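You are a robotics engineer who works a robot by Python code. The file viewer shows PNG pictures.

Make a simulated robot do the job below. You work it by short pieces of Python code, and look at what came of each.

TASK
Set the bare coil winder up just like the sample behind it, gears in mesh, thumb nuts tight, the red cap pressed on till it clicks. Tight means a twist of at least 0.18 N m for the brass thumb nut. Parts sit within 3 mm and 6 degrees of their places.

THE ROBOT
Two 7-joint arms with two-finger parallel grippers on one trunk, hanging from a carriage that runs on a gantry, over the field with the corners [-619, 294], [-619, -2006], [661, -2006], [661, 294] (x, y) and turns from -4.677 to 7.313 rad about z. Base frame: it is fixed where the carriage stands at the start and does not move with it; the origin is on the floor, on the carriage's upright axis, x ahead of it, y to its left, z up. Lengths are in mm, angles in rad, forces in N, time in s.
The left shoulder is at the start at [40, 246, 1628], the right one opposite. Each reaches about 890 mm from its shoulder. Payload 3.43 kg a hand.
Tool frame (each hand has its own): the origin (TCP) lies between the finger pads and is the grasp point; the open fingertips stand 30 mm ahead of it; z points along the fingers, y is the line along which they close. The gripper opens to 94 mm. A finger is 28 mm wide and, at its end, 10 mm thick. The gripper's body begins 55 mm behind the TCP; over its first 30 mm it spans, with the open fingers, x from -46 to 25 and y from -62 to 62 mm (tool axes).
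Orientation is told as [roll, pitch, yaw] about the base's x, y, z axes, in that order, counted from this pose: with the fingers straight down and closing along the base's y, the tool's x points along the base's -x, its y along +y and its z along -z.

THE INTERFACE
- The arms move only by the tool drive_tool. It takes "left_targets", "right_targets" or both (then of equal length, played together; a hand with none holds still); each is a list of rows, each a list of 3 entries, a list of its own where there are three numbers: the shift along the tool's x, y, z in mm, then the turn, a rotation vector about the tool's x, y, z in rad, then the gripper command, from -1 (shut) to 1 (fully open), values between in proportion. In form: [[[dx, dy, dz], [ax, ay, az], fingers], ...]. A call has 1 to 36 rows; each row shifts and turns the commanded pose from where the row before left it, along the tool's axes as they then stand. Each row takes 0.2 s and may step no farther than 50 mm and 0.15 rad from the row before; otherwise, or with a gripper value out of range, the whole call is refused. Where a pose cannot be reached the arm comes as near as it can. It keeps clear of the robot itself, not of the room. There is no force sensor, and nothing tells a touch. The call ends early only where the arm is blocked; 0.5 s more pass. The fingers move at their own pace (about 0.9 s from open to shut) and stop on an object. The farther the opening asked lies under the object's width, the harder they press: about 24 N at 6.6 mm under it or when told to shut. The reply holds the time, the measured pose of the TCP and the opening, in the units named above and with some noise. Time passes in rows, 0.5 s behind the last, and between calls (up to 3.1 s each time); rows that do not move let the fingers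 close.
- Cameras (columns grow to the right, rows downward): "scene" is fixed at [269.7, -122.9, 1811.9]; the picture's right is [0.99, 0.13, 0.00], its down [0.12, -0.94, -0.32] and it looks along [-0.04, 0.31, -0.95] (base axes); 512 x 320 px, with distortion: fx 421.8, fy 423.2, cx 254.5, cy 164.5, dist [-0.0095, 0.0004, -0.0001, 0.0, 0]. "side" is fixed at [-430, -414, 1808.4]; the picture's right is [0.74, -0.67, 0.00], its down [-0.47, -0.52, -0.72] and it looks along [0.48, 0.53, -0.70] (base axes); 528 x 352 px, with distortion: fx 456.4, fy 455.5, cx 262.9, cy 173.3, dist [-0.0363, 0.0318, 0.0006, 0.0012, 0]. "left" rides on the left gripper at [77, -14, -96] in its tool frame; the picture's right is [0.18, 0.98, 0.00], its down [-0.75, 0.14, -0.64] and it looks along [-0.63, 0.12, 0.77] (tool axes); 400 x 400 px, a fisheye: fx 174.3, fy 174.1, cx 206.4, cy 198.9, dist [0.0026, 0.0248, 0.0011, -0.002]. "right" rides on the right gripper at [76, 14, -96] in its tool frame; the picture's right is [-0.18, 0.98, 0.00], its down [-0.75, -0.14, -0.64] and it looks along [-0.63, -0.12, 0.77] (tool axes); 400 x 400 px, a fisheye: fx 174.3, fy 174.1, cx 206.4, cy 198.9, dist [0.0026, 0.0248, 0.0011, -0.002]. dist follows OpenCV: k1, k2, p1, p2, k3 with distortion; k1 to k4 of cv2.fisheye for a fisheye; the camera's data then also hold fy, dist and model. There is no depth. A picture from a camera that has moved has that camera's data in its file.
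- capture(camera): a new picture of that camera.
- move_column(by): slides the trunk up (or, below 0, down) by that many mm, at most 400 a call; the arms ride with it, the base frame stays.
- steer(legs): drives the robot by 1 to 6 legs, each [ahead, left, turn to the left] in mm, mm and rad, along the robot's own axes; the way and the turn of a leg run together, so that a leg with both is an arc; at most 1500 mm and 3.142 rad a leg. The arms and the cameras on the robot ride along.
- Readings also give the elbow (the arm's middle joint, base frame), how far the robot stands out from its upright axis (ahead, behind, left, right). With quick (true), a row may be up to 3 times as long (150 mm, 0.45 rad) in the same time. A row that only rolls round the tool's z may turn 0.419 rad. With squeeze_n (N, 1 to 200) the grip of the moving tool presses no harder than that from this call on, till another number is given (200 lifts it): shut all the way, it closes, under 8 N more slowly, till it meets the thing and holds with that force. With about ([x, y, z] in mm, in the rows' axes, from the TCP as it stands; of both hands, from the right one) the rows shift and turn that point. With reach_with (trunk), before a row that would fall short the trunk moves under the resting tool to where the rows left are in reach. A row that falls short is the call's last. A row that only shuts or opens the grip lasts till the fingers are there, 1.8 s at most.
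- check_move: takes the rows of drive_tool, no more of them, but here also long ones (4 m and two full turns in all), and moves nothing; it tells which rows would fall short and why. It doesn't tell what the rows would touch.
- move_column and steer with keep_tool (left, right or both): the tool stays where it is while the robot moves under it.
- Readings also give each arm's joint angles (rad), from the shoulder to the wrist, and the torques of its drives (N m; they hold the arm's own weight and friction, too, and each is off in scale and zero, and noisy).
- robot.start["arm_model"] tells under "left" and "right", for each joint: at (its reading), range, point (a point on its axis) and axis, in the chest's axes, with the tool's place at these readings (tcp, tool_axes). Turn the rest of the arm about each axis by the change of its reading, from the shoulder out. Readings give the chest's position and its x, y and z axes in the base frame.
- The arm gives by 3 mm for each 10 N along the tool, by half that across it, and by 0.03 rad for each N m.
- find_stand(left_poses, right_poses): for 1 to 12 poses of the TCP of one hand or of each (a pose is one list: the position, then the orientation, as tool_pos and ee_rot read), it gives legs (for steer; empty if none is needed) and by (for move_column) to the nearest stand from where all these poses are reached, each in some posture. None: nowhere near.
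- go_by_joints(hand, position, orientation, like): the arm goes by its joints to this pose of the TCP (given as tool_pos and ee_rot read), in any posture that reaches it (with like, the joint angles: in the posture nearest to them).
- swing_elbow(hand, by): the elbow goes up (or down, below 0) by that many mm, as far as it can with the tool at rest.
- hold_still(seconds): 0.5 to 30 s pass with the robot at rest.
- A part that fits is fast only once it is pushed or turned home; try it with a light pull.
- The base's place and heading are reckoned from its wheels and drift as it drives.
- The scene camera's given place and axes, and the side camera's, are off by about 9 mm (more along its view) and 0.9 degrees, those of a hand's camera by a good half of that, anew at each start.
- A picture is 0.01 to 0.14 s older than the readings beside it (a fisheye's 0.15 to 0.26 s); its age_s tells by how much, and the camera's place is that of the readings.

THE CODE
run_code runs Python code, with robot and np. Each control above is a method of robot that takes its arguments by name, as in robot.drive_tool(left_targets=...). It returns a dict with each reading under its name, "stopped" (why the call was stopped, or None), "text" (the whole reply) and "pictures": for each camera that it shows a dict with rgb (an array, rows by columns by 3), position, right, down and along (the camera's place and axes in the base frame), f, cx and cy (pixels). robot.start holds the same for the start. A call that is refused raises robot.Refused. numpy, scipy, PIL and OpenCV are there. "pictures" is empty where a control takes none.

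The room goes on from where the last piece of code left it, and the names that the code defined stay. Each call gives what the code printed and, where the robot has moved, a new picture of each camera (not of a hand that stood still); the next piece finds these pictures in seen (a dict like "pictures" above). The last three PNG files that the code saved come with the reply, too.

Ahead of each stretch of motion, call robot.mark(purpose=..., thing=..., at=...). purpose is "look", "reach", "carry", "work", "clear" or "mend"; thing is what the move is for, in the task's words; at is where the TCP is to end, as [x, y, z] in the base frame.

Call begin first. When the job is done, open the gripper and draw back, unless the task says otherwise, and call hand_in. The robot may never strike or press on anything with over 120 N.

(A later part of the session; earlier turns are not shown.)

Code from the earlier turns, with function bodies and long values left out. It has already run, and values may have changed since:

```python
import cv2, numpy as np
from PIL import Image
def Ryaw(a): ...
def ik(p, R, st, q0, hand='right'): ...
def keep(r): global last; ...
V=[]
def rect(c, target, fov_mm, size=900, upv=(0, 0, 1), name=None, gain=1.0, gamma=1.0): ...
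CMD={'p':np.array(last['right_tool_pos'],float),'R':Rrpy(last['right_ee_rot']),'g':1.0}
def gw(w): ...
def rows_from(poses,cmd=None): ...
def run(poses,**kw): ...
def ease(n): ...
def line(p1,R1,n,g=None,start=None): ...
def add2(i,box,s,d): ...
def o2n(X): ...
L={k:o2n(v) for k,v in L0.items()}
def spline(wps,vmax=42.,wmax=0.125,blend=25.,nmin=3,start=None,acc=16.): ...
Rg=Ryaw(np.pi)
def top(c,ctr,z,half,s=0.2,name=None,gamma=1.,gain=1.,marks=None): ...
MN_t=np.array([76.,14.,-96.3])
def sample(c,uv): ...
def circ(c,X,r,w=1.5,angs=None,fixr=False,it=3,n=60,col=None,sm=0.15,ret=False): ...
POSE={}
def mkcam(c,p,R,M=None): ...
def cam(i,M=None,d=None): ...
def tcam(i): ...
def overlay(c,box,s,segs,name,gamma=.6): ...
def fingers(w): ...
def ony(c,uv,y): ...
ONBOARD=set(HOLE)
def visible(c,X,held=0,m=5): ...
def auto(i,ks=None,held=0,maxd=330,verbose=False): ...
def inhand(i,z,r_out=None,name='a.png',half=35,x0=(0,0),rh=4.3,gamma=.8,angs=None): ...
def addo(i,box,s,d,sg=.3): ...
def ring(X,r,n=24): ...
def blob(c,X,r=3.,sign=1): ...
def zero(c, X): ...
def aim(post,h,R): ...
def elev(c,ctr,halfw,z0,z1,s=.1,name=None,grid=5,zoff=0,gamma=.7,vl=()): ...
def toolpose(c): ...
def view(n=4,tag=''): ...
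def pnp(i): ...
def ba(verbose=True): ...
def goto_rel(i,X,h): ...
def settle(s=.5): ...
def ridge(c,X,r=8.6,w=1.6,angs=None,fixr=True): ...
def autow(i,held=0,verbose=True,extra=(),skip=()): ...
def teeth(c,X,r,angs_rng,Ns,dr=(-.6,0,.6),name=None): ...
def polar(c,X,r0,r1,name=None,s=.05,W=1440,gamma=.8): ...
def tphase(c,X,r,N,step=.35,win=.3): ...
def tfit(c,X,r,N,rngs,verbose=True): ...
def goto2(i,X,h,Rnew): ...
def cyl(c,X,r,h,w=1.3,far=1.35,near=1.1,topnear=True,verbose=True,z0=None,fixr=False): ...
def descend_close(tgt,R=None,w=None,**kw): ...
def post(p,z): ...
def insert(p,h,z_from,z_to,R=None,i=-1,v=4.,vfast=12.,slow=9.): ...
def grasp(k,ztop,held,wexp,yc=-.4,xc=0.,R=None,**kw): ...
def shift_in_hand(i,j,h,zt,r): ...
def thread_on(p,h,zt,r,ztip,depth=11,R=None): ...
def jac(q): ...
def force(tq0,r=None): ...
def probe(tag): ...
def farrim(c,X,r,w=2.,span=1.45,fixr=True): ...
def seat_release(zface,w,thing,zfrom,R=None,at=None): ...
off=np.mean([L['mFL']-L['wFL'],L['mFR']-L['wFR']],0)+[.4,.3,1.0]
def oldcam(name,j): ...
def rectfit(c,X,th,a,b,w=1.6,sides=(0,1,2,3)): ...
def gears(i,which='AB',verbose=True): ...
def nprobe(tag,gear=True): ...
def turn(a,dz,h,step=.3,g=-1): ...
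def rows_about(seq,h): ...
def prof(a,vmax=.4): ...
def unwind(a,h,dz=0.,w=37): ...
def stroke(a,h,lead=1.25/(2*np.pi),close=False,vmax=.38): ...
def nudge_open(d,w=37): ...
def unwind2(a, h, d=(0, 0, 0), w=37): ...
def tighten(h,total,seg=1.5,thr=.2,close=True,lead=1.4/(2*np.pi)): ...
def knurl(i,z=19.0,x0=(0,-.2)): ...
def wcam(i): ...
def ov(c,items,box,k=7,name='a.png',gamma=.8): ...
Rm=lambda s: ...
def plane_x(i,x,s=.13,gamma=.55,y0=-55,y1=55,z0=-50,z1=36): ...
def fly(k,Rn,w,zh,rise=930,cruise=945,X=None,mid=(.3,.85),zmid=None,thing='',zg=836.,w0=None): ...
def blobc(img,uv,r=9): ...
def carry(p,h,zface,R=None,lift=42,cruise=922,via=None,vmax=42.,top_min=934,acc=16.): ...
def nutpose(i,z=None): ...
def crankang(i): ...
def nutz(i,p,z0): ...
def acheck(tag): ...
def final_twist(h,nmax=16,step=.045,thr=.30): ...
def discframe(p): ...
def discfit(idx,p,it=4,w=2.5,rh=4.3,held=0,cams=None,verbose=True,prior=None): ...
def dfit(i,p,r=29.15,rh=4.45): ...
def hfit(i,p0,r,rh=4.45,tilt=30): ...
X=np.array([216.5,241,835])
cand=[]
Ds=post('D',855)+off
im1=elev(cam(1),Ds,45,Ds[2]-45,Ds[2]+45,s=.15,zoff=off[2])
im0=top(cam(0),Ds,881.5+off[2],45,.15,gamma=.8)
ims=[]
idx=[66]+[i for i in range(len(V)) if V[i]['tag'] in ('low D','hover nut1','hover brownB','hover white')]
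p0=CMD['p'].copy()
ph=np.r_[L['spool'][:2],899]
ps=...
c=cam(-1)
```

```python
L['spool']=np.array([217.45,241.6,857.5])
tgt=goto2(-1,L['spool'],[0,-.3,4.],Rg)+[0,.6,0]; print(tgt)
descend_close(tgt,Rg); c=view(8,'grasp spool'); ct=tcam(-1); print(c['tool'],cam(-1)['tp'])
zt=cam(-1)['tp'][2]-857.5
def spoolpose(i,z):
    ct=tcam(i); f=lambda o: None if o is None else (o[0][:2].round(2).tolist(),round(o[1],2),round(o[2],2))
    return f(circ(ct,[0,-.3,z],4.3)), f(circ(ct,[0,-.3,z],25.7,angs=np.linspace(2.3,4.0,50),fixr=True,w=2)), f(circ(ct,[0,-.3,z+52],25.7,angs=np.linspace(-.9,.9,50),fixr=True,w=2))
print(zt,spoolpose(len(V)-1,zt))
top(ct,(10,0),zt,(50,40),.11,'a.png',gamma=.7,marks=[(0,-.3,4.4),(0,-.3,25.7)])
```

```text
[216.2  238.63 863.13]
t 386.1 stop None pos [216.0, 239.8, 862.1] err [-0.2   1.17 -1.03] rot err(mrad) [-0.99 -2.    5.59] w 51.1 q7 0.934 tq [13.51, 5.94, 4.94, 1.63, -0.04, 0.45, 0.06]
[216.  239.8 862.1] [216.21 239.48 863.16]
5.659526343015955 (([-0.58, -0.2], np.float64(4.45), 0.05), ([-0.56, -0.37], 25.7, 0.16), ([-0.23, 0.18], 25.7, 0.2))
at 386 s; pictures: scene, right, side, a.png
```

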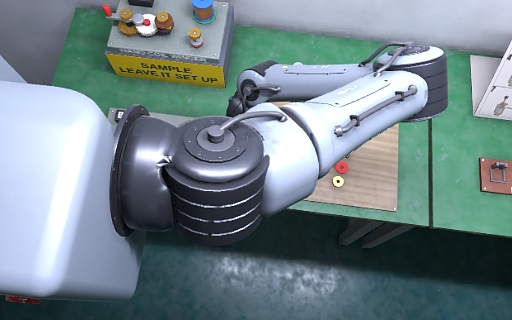

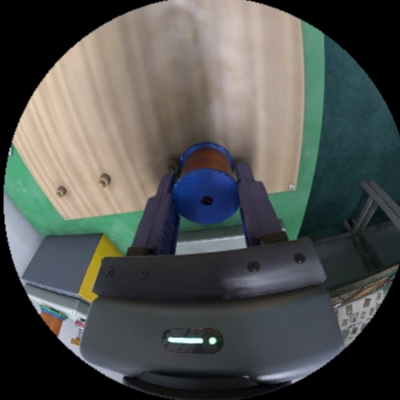

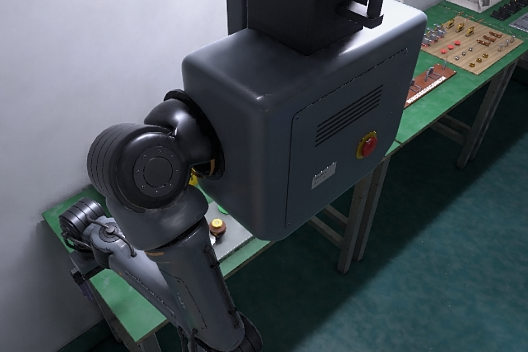

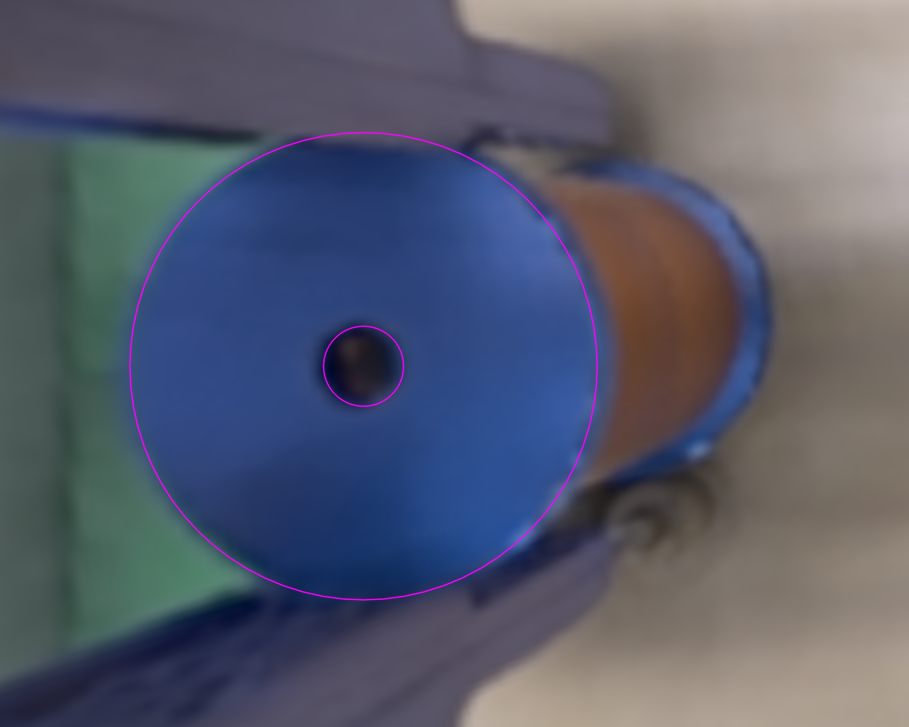

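```python
h=np.array([-.3,-.2,57.5]); ig=len(V)-1; p0=CMD['p'].copy(); t=post('D',895.)-Rg@h+[0,-1.0,0]
ps=spline([(np.r_[p0[:2],925],Rg,-1),(np.r_[p0[:2]+.4*(t-p0)[:2],966],Rg,-1),(np.r_[t[:2],968],Rg,-1),(t,Rg,-1)],blend=24,vmax=30,acc=9)
print(np.array([p[0] for p in ps]).round(1))
robot.mark(purpose='carry',thing='spool',at=[66.,273.4,886.5])
run(ps); settle(); c=view(8,'low D spool'); print(spoolpose(len(V)-1,5.5),spoolpose(ig,5.5))
autow(-1,held=27); gears(-1); pnp(-1); c=cam(-1); print('face',c['tp']+c['tR']@h,'post',L['Dt'],L['Db'], c['tR'][:,2])
top(tcam(-1),(10,0),5.5,(50,40),.11,'a.png',gamma=.7,marks=[(0,-.3,4.4),(0,-.3,25.7)])
ov(c,[(post('D',829),29.2,(255,0,255)),(post('E',825),8.8,(255,0,255)),(post('E',865.6),3.3,(255,0,255)),(c['tp']+c['tR']@h,25.8,(0,255,255))],(160,100,310,230),7,name='b.png')
```

```text
[[216.2 238.6 868.1]
 [216.2 238.6 881.2]
 [216.2 238.6 902.6]
 [210.6 239.9 927. ]
 [189.8 244.5 943. ]
 [167.5 249.5 958.1]
 [143.  254.9 966.1]
 [116.3 260.9 966.9]
 [ 89.6 266.9 967.5]
 [ 71.3 270.9 965.2]
 [ 66.7 272.  956.8]
 [ 66.2 272.1 952.5]]
t 389.0 stop None pos [65.0, 273.6, 952.5] err [-1.15  1.51  0.  ] rot err(mrad) [-0.99 -2.    5.59] w 51.1 q7 1.501 tq [17.04, 1.9, 7.23, 1.38, 0.09, 0.2, 0.09]
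(([-0.56, -0.17], np.float64(4.42), 0.09), ([-0.32, -0.28], 25.7, 0.1), ([-0.05, -0.18], 25.7, 0.12)) (([-0.45, -0.18], np.float64(4.44), 0.05), ([-0.37, -0.33], 25.7, 0.16), ([-0.18, 0.2], 25.7, 0.22))
[('Eb', [0.4, -0.0]), ('wFR', [-0.3, 0.0]), ('wBR', [-0.0, 0.1]), ('sFL', [0.1, -0.1])]
face [ 65.67 272.85 894.29] post [ 65.93 273.31 890.39] [ 65.85 273.29 822.63] [ 0. -0. -1.]
at 389 s; pictures: scene, right, side, a.png, b.png
```

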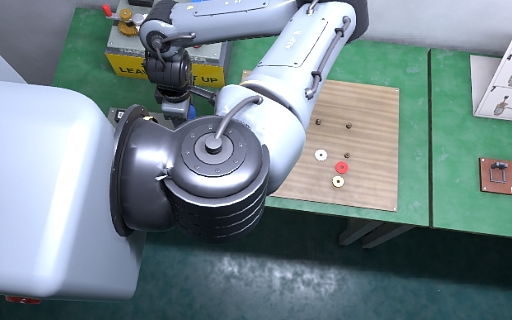

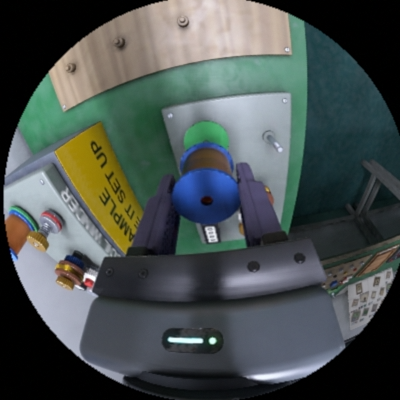

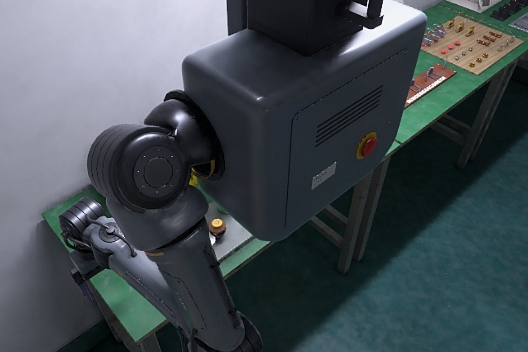

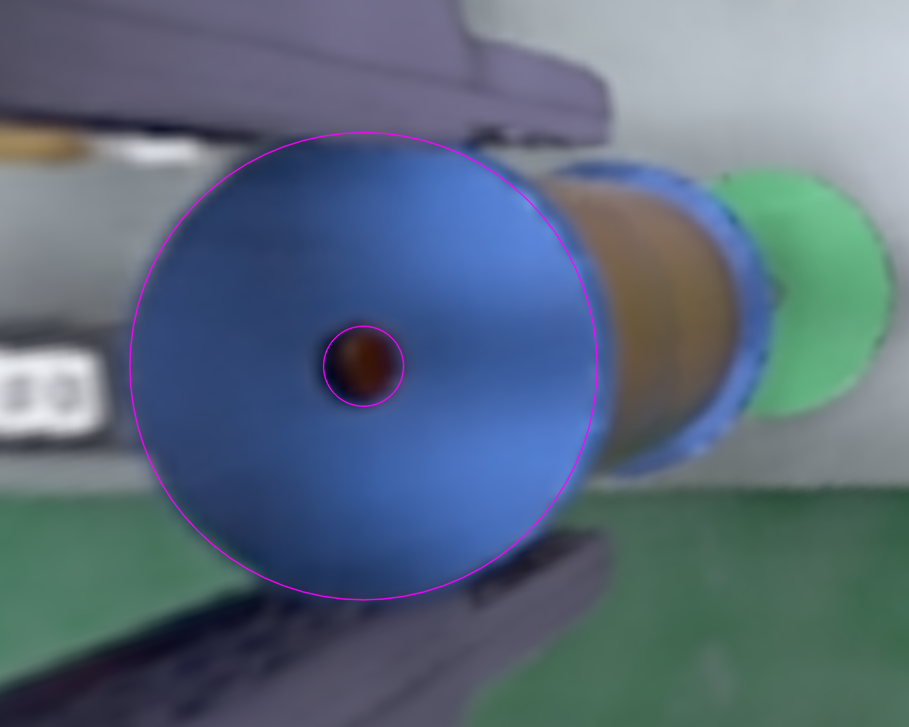

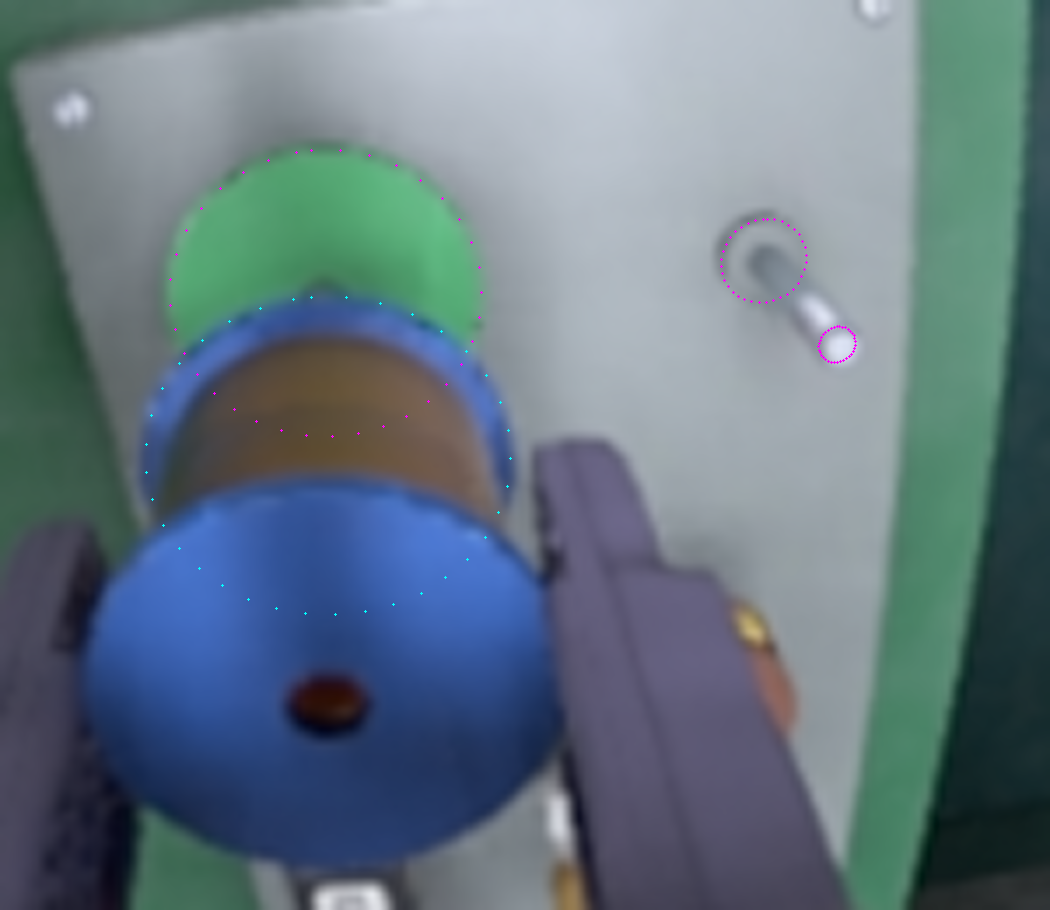

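```python
i0=len(V)-1; tq0=V[i0]['tq']
ps=insert('D',h,894.3,890-14); run(ps); c=view(5,'on D spool')
print(spoolpose(len(V)-1,5.5),force(tq0)[:3], .5*(c['tool'][2]+c['position'][2]+MN_t[2])-CMD['p'][2])
top(tcam(-1),(10,0),5.5,(50,40),.11,'a.png',gamma=.7,marks=[(0,-.3,4.4),(0,-.3,25.7)])
```

```text
t 391.0 stop None pos [66.6, 272.4, 932.0] err [ 0.27 -0.12 -2.21] rot err(mrad) [-2.99 -2.01  5.59] w 51.1 q7 1.459 tq [17.77, 0.85, 7.6, 1.26, -0.12, 0.17, 0.1]
(([-0.5, -0.18], np.float64(4.43), 0.09), ([-0.56, -0.29], 25.7, 0.15), ([-0.34, -0.33], 25.7, 0.12)) [-0.45 -0.34  1.39] -1.9099440859220067
at 391 s; pictures: scene, right, side, a.png
```

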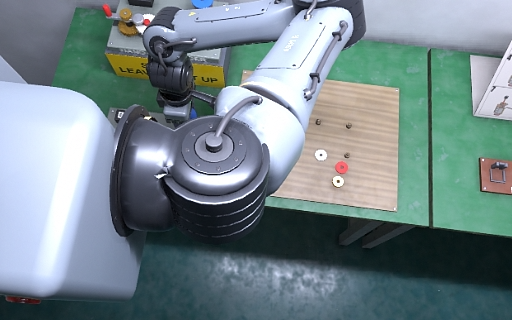

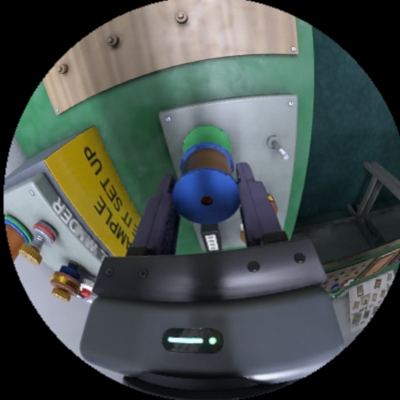

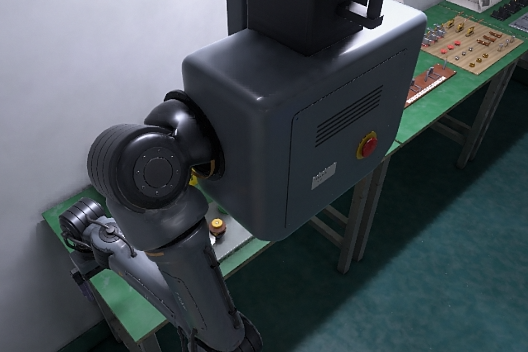

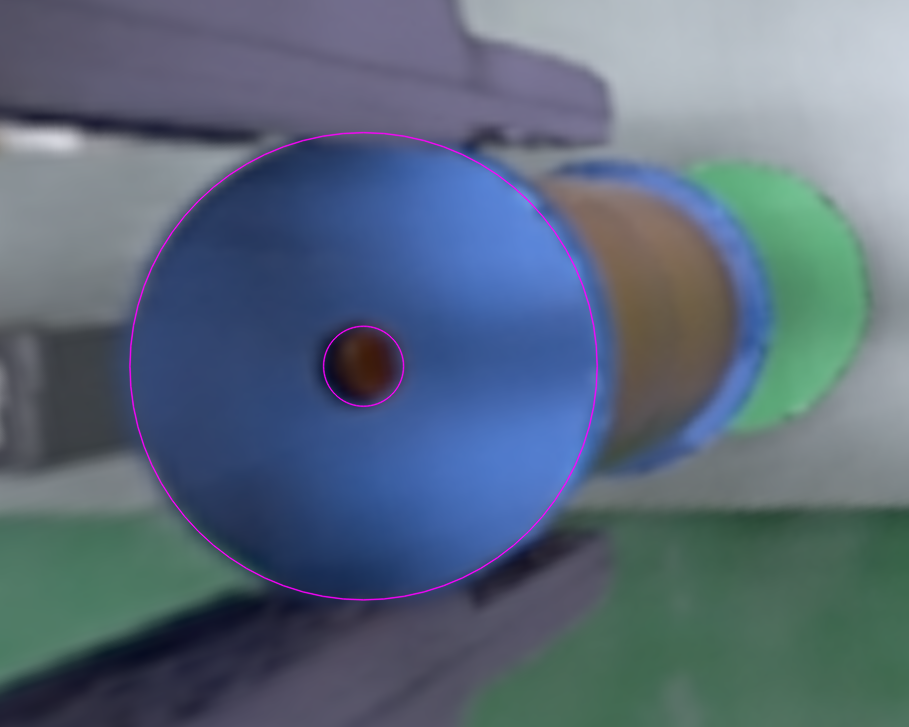

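```python
tgt=CMD['p']+[0,.2,-45.4]; run(spline([(tgt,Rg,-1)],vmax=12,acc=4)); print(force(tq0)[:3]); c=view(4,'seat spool'); print(spoolpose(len(V)-1,5.5))
if last['right_tool_pos'][2]<890:
    robot.mark(purpose='clear',thing='spool',at=[66.,273.4,935.])
    run([(tgt,Rg,gw(65))]); c=view(6,'released spool')
    autow(-1,held=27); c=cam(-1); print(c['tp'])
    ov(c,[(post('D',829),29.2,(255,0,255)),(post('D',881.3),25.8,(255,0,255)),(post('D',890),3.3,(255,0,255))],(150,120,270,240),8,name='a.png')
```

```text
t 392.7 stop None pos [66.0, 272.3, 887.6] err [-0.33 -0.42 -1.21] rot err(mrad) [-0.99 -2.    5.59] w 51.1 q7 1.354 tq [17.45, 0.77, 6.94, 1.59, 0.05, 0.22, 0.0]
[-0.81 -1.07 -0.45]
(([-1.65, 0.27], np.float64(3.86), 0.26), ([-0.39, -0.23], 25.7, 0.07), ([-0.17, 0.0], 25.7, 0.23))
t 393.5 stop None pos [65.2, 272.3, 887.0] err [-1.13 -0.42 -1.81] rot err(mrad) [-0.99 -2.    5.59] w 64.9 q7 1.353 tq [16.35, 1.94, 5.94, 1.27, -0.04, 0.2, 0.05]
[('Eb', [0.4, 0.1]), ('wFR', [-0.4, 0.1]), ('wBR', [0.3, 0.1]), ('sFL', [-0.1, -0.5])]
[ 66.01 274.62 888.39]
at 394 s; pictures: scene, right, side, a.png
```

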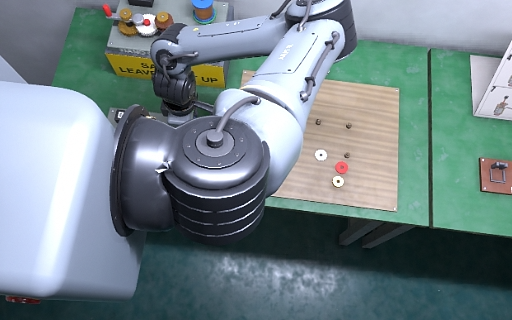

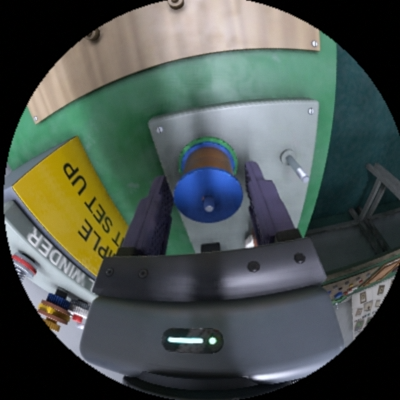

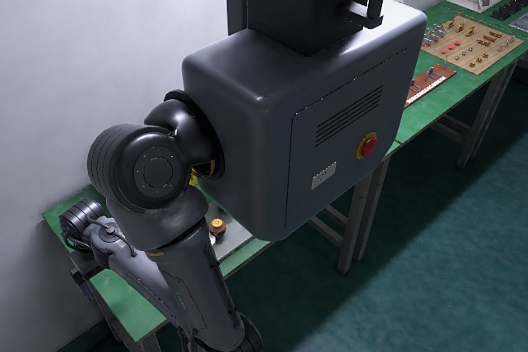

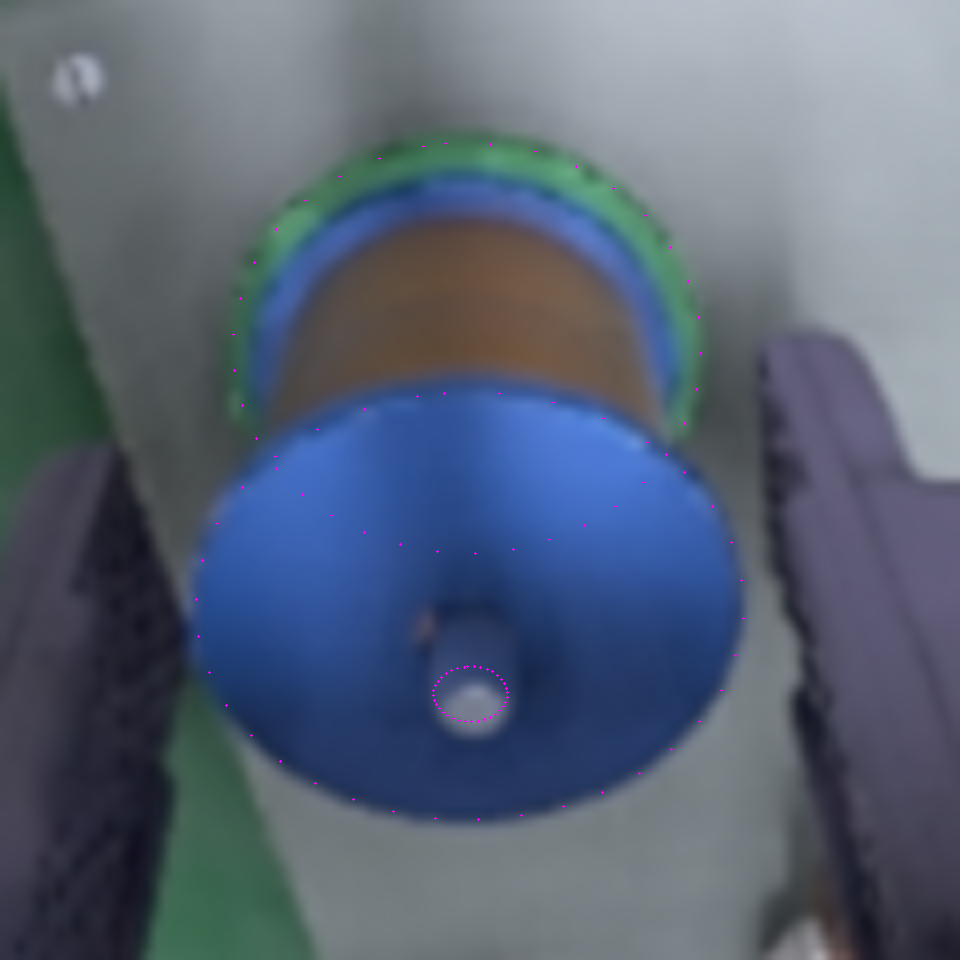

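```python
Es=post('E',845)+off
elev(cam(1),Es,32,Es[2]-28,Es[2]+30,s=.07,zoff=off[2],name='a.png',grid=5)
def bestviews(X,n=4,maxd=330):
    cand=[]
    for i in range(len(V)):
        c=cam(i); d=X-c['position']; D=np.linalg.norm(d)
        if D<maxd and visible(c,X,0,3): cand.append((round(D),i,V[i]['tag'],round(-d[2]/D,2)))
    return sorted(cand)[:n]
rows_=[]
for k,fov in (('w1',50),('red',50),('w2',50),('spring',50)):
    b=bestviews(L[k],40); b=b[:2]+sorted(b[2:],key=lambda x:x[3]+x[0]/700)[:2]; print(k,L[k],b); ims=[]
    for x in b:
        im,_=rect(cam(x[1]),L[k]-[0,0,3],fov,size=(280,280),upv=(0,0,1) if x[3]<.97 else (0,1,0),gamma=.8); cv2.putText(im,'%s %d'%(k,x[1]),(5,15),0,.5,(255,255,0),1); ims.append(im)
    while len(ims)<4: ims.append(np.zeros((280,280,3),np.uint8))
    rows_.append(np.hstack(ims))
Image.fromarray(np.vstack(rows_)).save('b.png')
```

```text
w1 [401.74 265.32 809.53] [(124, 57, 'grasp brownB', np.float64(0.97)), (125, 29, 'released brownB', np.float64(0.96)), (164, 4, 'grasp brass', np.float64(0.74)), (153, 12, 'grasp steel', np.float64(0.78))]
red [456.68 239.   809.58] [(125, 103, 'grasp nut3', np.float64(0.97)), (128, 106, 'grasp nut3', np.float64(0.96)), (214, 38, 'grasp cap', np.float64(0.57)), (298, 129, 'hover green', np.float64(0.47))]
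w2 [321.23 517.84 803.39] [(176, 17, 'grasp spS', np.float64(0.72)), (196, 71, 'hover nut1', np.float64(0.83)), (272, 29, 'released brownB', np.float64(0.46)), (266, 62, 'grasp ysq', np.float64(0.47))]
spring [398.55 507.37 814.34] [(149, 17, 'grasp spS', np.float64(0.78)), (175, 16, 'hover spS', np.float64(0.84)), (241, 57, 'grasp brownB', np.float64(0.48)), (242, 29, 'released brownB', np.float64(0.48))]
at 394 s; pictures: a.png, b.png
```

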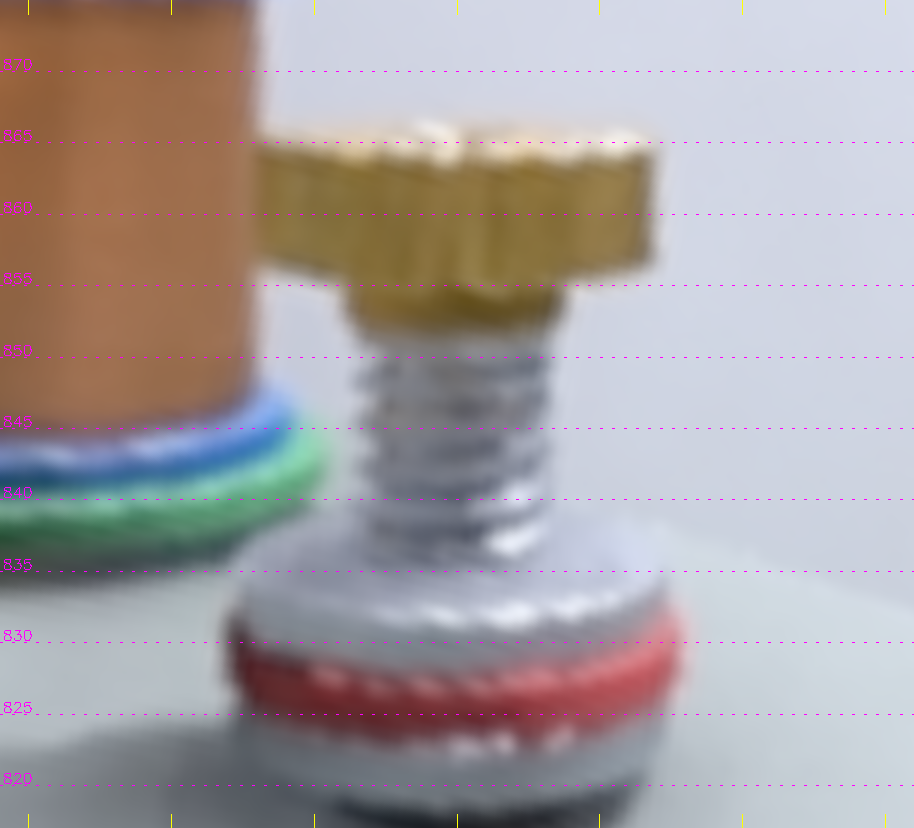

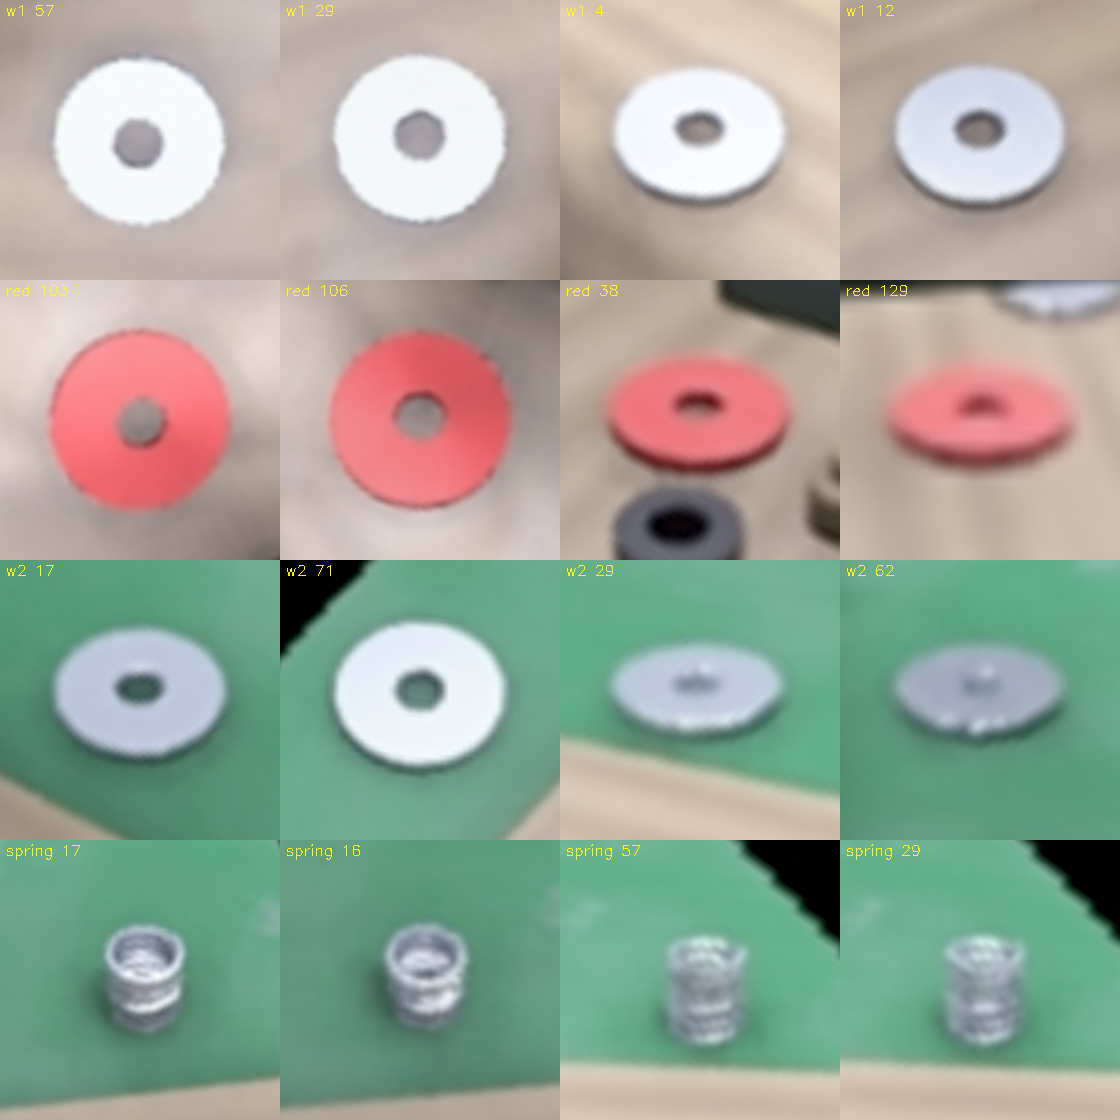

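```python
ps=fly('w1',Rg,43,866,rise=934,cruise=936,w0=65,mid=(.3,.85),zmid=893)
print(np.array([p[0] for p in ps]).round(1))
robot.mark(purpose='reach',thing='first steel washer',at=[401.7,265.3,836.])
run(ps); settle(); c=view(8,'hover w1'); 
c=cam(-1); o=circ(c,L['nut3'],4.3,w=2.5); print('nut3',o,L['nut3'])
ONBOARD.discard('nut3'); print(ONBOARD); print(auto(-1,verbose=True)); c=cam(-1); print(c['tp'],c['tR'][:,2])
print(circ(c,L['w1'],4.3),circ(c,L['w1'],15))
top(c,L['w1'],809.5,30,.07,'a.png',marks=[(*L['w1'][:2],4.3),(*L['w1'][:2],15)])
```

```text
[[ 66.3 272.7 898.1]
 [ 66.9 272.7 922.3]
 [ 95.4 272.1 934.6]
 [136.1 271.2 935.4]
 [176.4 270.3 933.6]
 [216.  269.4 924.6]
 [255.6 268.5 915.3]
 [295.1 267.7 906.1]
 [334.7 266.8 896.9]
 [371.7 266.  882.1]
 [393.6 265.5 870.4]
 [401.7 265.3 866. ]]
t 396.3 stop None pos [401.1, 267.9, 865.5] err [-0.64  2.58 -0.5 ] rot err(mrad) [-1.   -0.    5.59] w 42.9 q7 0.454 tq [11.5, 7.12, 4.58, -0.14, 0.08, 0.21, 0.07]
nut3 (array([448.54, 197.33, 818.4 ]), np.float64(4.322273701077078), 0.04871663383950437, np.float64(1.0)) [449.37 196.28 818.4 ]
{'w1', 'red', 'w2'}
red [-0.01 -0.1   0.  ] 4.58 0.09 1.0 True
w1 [0.03 0.13 0.  ] 4.23 0.09 1.0 True
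['red', 'w1']
[400.53 268.41 864.97] [ 0. -0. -1.]
(array([401.77, 265.45, 809.53]), np.float64(4.231978467236587), 0.0855526018906612, np.float64(1.0)) (array([401.93, 265.45, 809.53]), np.float64(14.971632832110775), 0.1383704795932279, np.float64(1.0))
at 397 s; pictures: scene, right, side, a.png
```

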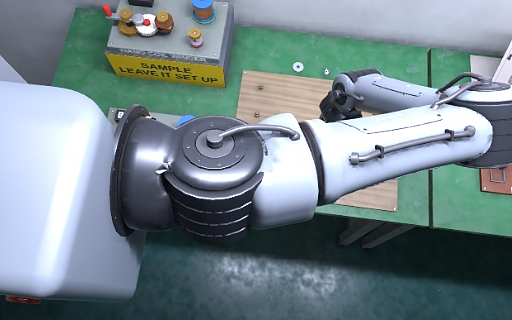

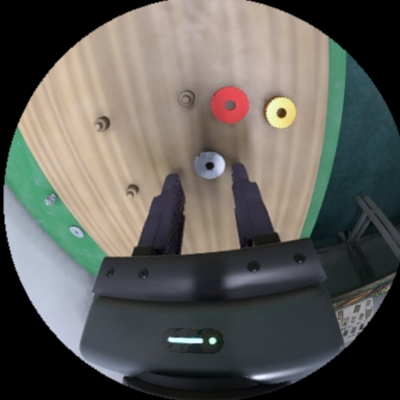

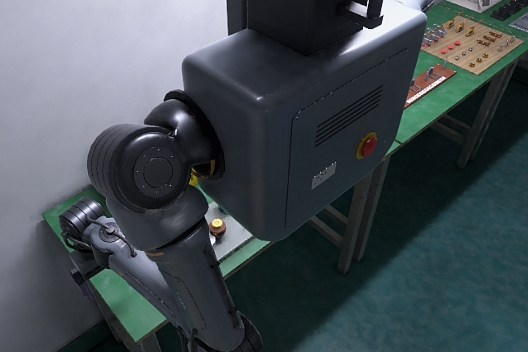

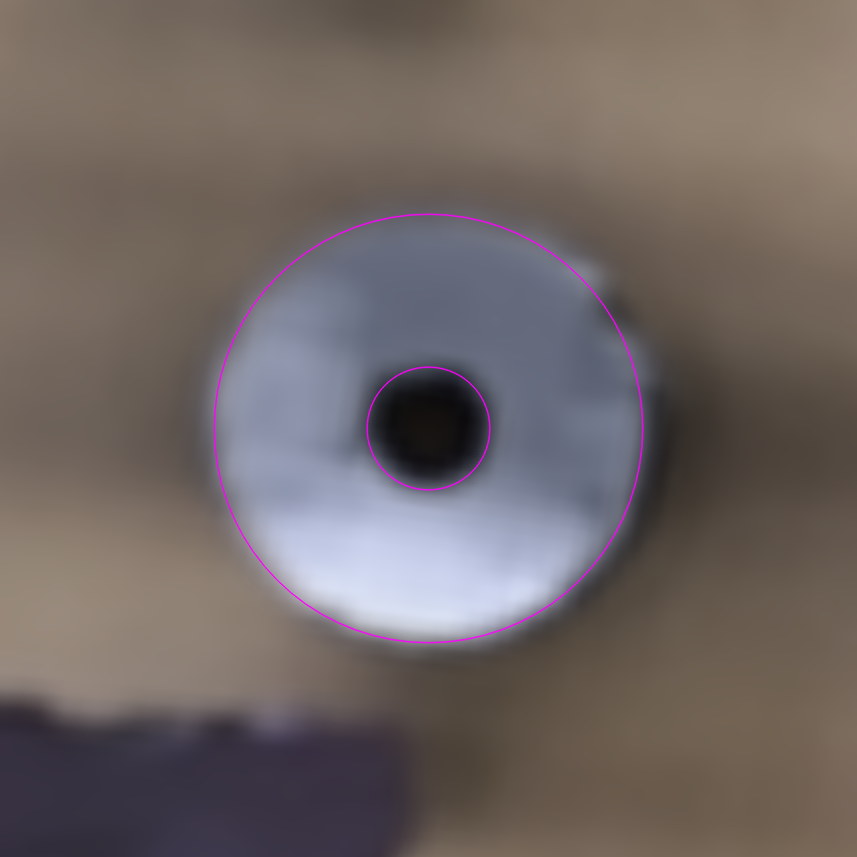

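```python
o=circ(c,L['nut3'],4.3,w=2.); print(o); L['nut3']=o[0].copy(); ONBOARD.add('nut3')
def grasp(k,ztop,held,wexp,yc=-.4,xc=0.,R=None,bias=(0,0,0),**kw):
    tgt=goto2(-1,L[k],[xc,yc,ztop],CMD['R'] if R is None else R)+np.array(bias); print('grasp at',tgt)
    r=descend_close(tgt,R,**kw); c=view(6,'grasp '+k); ONBOARD.discard(k); print(auto(-1,held=held)); c=cam(-1); zt=c['tR'].T@(L[k]-c['tp']); print('in hand',zt,c['tp'])
    assert wexp-4.5<last['right_grip_width']<wexp+1
    return zt
zt=grasp('w1',26.2,15,30,yc=-.3,bias=(0,.8,0)); ig=len(V)-1
print(inhand(-1,zt[2],15,half=25,x0=(zt[0],-.3)))
```

```text
(array([448.36, 197.67, 818.4 ]), np.float64(4.312193847805243), 0.04879266714425512, np.float64(1.0))
grasp at [402.96 262.76 836.76]
t 398.5 stop None pos [403.0, 265.8, 835.5] err [ 0.04  3.04 -1.26] rot err(mrad) [-3.   -0.01  5.59] w 29.0 q7 0.438 tq [10.87, 8.11, 4.29, -0.89, 0.03, 0.15, -0.01]
['nut3', 'red']
in hand [-1.6   1.29 26.76] [403.33 266.69 836.29]
hole (array([-1.42, -0.06, 26.76]), np.float64(4.1955694575354245), 0.08457031190805667, np.float64(1.0))
rim (array([-1.7 ,  0.  , 26.76]), np.float64(14.70861957912184), 0.12442057179972177, np.float64(1.0))
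((array([-1.42, -0.06, 26.76]), np.float64(4.1955694575354245), 0.08457031190805667, np.float64(1.0)), (array([-1.7 ,  0.  , 26.76]), np.float64(14.70861957912184), 0.12442057179972177, np.float64(1.0)))
at 399 s; pictures: scene, right, side, a.png
```

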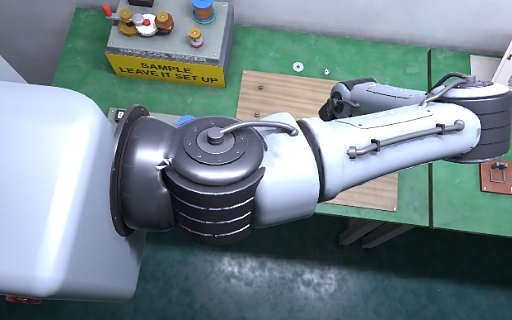

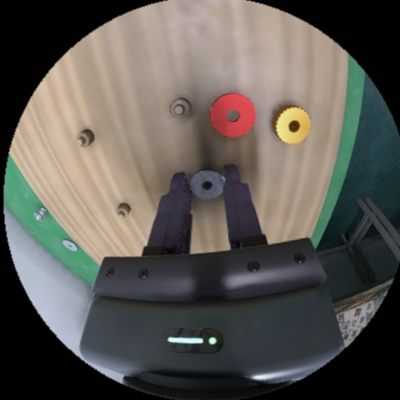

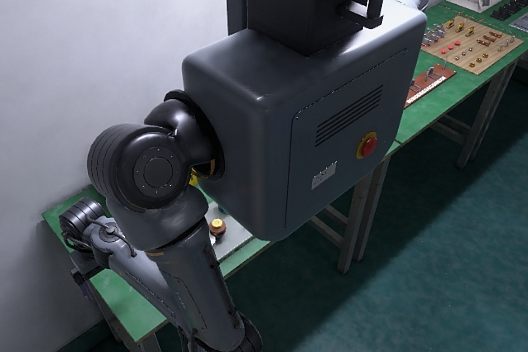

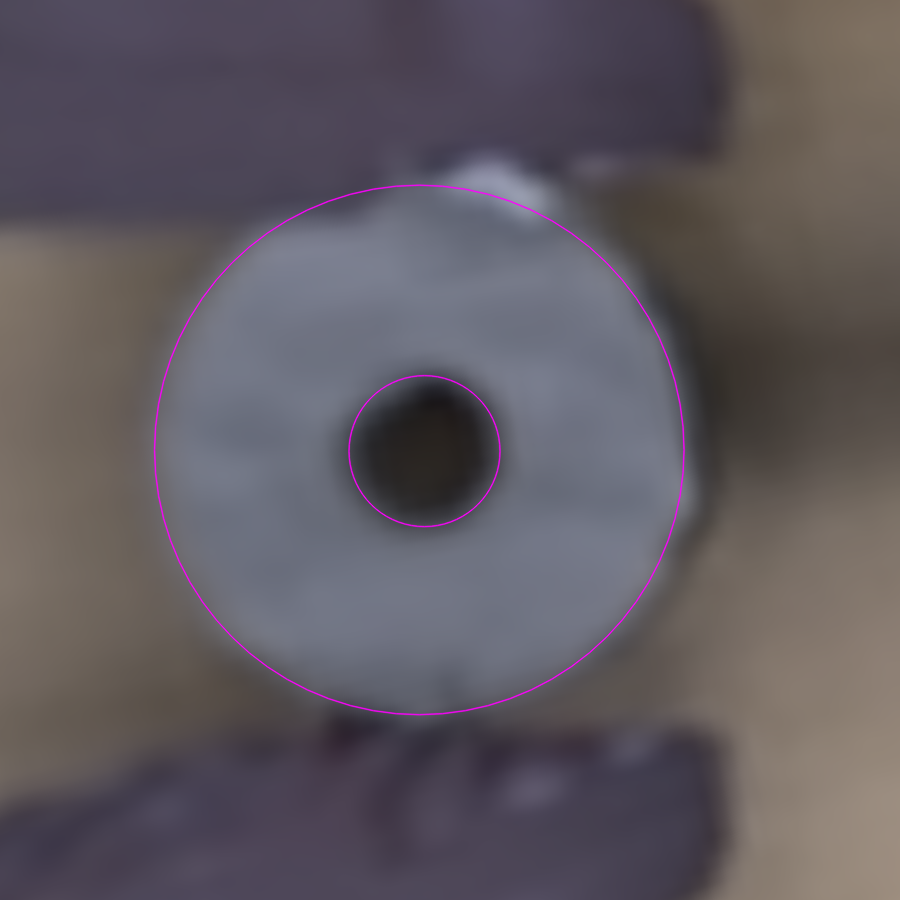

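```python
FF=np.array([0,-.5,0]); h=np.array([-1.45,-.2,30.7])
robot.mark(purpose='carry',thing='first steel washer',at=[60.8,188.1,856.])
carry('E',h,865.6+4.,R=Rg,lift=35,cruise=900,vmax=34,acc=9,top_min=912)
print(inhand(-1,26.7,15,half=25,x0=(-1.4,-.3)))
def eview(held=16):
    autow(-1,held=held,skip=('Et','Eb'),extra=()); c=cam(-1); i=len(V)-1
    for k,X,r in (('nC',post('C',879),4.3),('spl',post('D',881.3),25.8)):
        pass
    print('face',c['tp']+c['tR']@h,'post',L['Et'],'corr',POSE[i][:3])
    ov(c,[(post('D',829),29.2,(255,0,255)),(post('D',881.3),25.8,(255,0,255)),(post('E',825),8.8,(255,0,255)),(post('E',865.6),3.3,(255,0,255)),(post('E',845),4,(255,0,255)),(c['tp']+c['tR']@h,4.3,(0,255,255))],(90,110,260,230),7,name='b.png')
eview()
```

```text
t 402.2 stop None pos [64.6, 188.7, 899.8] err [ 2.27  1.43 -0.5 ] rot err(mrad) [-2.99 -2.01  5.59] w 29.0 q7 1.553 tq [13.9, 2.05, 5.16, 2.6, 0.04, 0.17, -0.02]
hole (array([-1.05, -0.53, 26.7 ]), np.float64(3.9831604892133217), 0.12793193020165344, np.float64(0.8666666666666667))
rim (array([-1.35, -0.46, 26.7 ]), np.float64(15.00584625997855), 0.10604898126668783, np.float64(0.85))
((array([-1.05, -0.53, 26.7 ]), np.float64(3.9831604892133217), 0.12793193020165344, np.float64(0.8666666666666667)), (array([-1.35, -0.46, 26.7 ]), np.float64(15.00584625997855), 0.10604898126668783, np.float64(0.85)))
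[('wFR', [-0.1, 0.3]), ('wBR', [0.2, 0.1]), ('sFL', [-0.0, -0.6])]
face [ 62.07 188.79 868.59] post [ 60.81 187.92 866.31] corr [-0.15  0.35 -0.72]
at 403 s; pictures: scene, right, side, a.png, b.png
```

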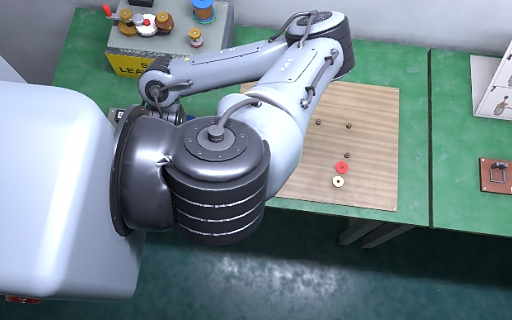

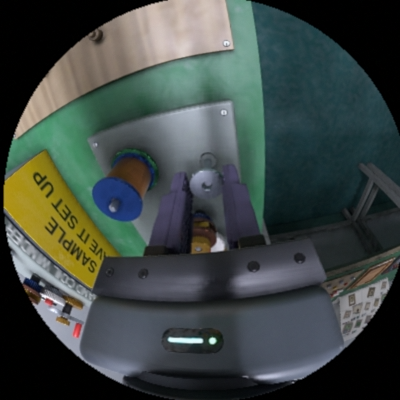

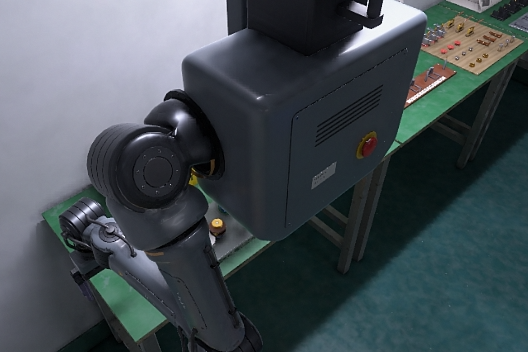

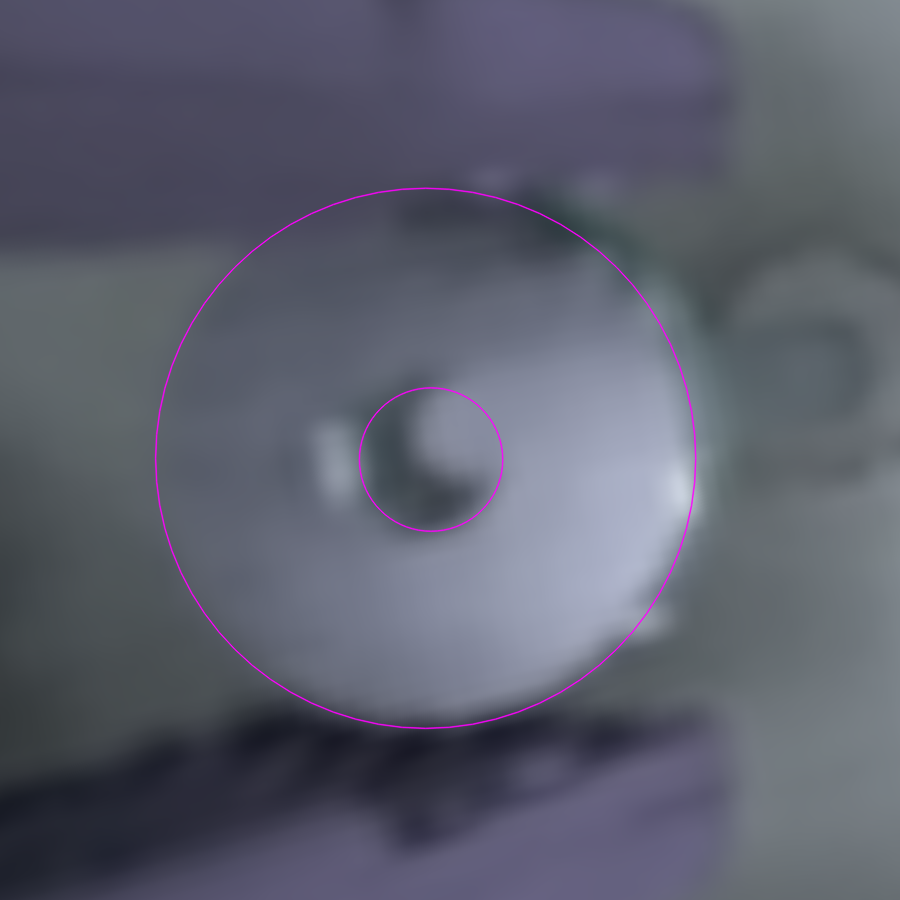

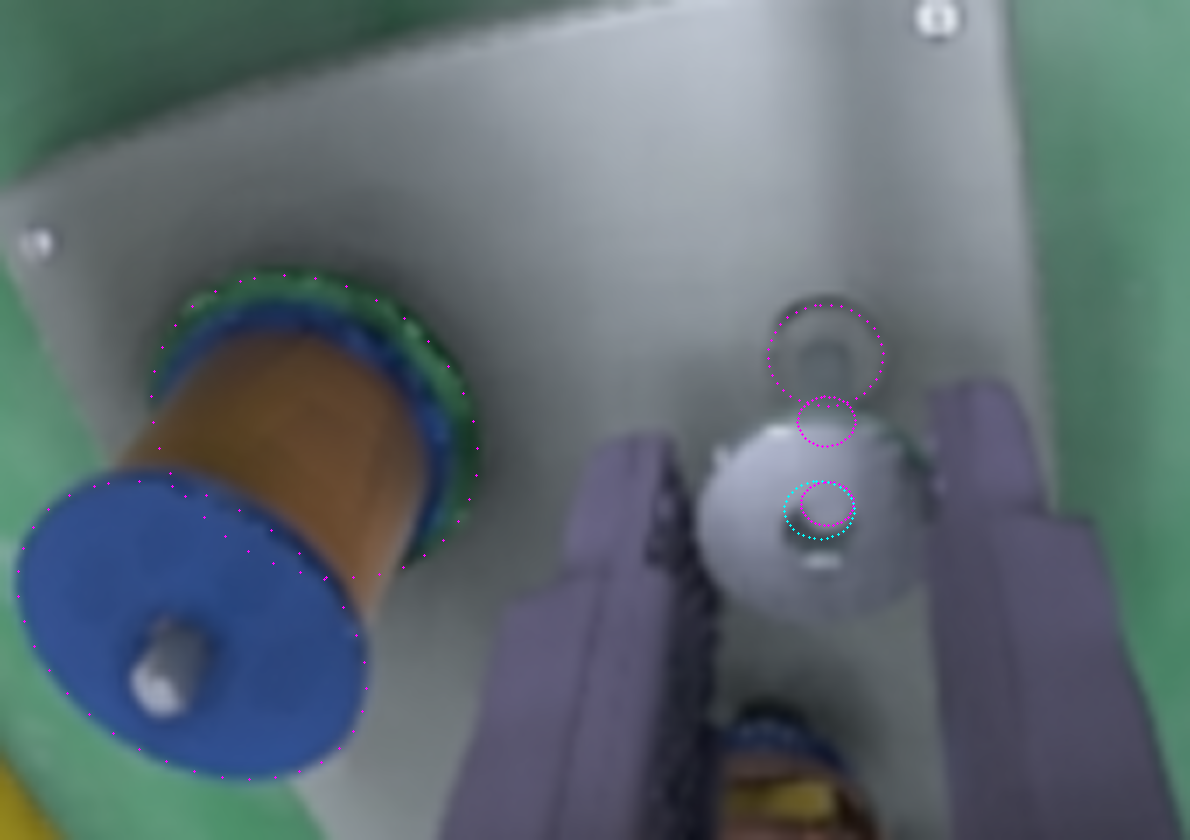

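```python
h=np.array([-1.35,-.35,30.7]); i0=len(V)-1; tq0=V[i0]['tq']
def ins2(p,h,zto,R=None,zline=None):
    R=CMD['R'] if R is None else R; c=cam(-1); z0=(c['tp']+c['tR']@h)[2]; t=goto2(-1,post(p,z0),h,R); print('shift',t-CMD['p'])
    ps=[(t+[0,0,-.3],R,-1)]; z=-.3; dz=zto-z0; vv=1.0
    while z>dz+1e-6:
        vv=min(4,vv+1.2); z=max(dz,z-vv); ps.append((t+[0,0,z],R,-1))
    return ps
run(ins2('E',h,865.6-9)); c=view(5,'on E w1')
print(shift_in_hand(i0,len(V)-1,h,26.7,15),force(tq0)[:3], .5*(c['tool'][2]+c['position'][2]+MN_t[2])-CMD['p'][2])
top(tcam(-1),(0,0),26.7,25,.06,'a.png',gamma=.7,marks=[(*h[:2],4.4),(*h[:2],15)])
```

```text
shift [-1.28 -0.97  0.  ]
t 403.9 stop None pos [61.6, 187.7, 887.2] err [ 0.55  1.4  -1.11] rot err(mrad) [-0.99 -2.    5.59] w 29.0 q7 1.518 tq [13.89, 2.07, 5.1, 2.64, 0.1, 0.17, -0.01]
(np.float64(0.9965469738688356), np.float64(0.0)) [-0.61 -0.63 -1.02] -0.9639134689970206
at 404 s; pictures: scene, right, side, a.png
```

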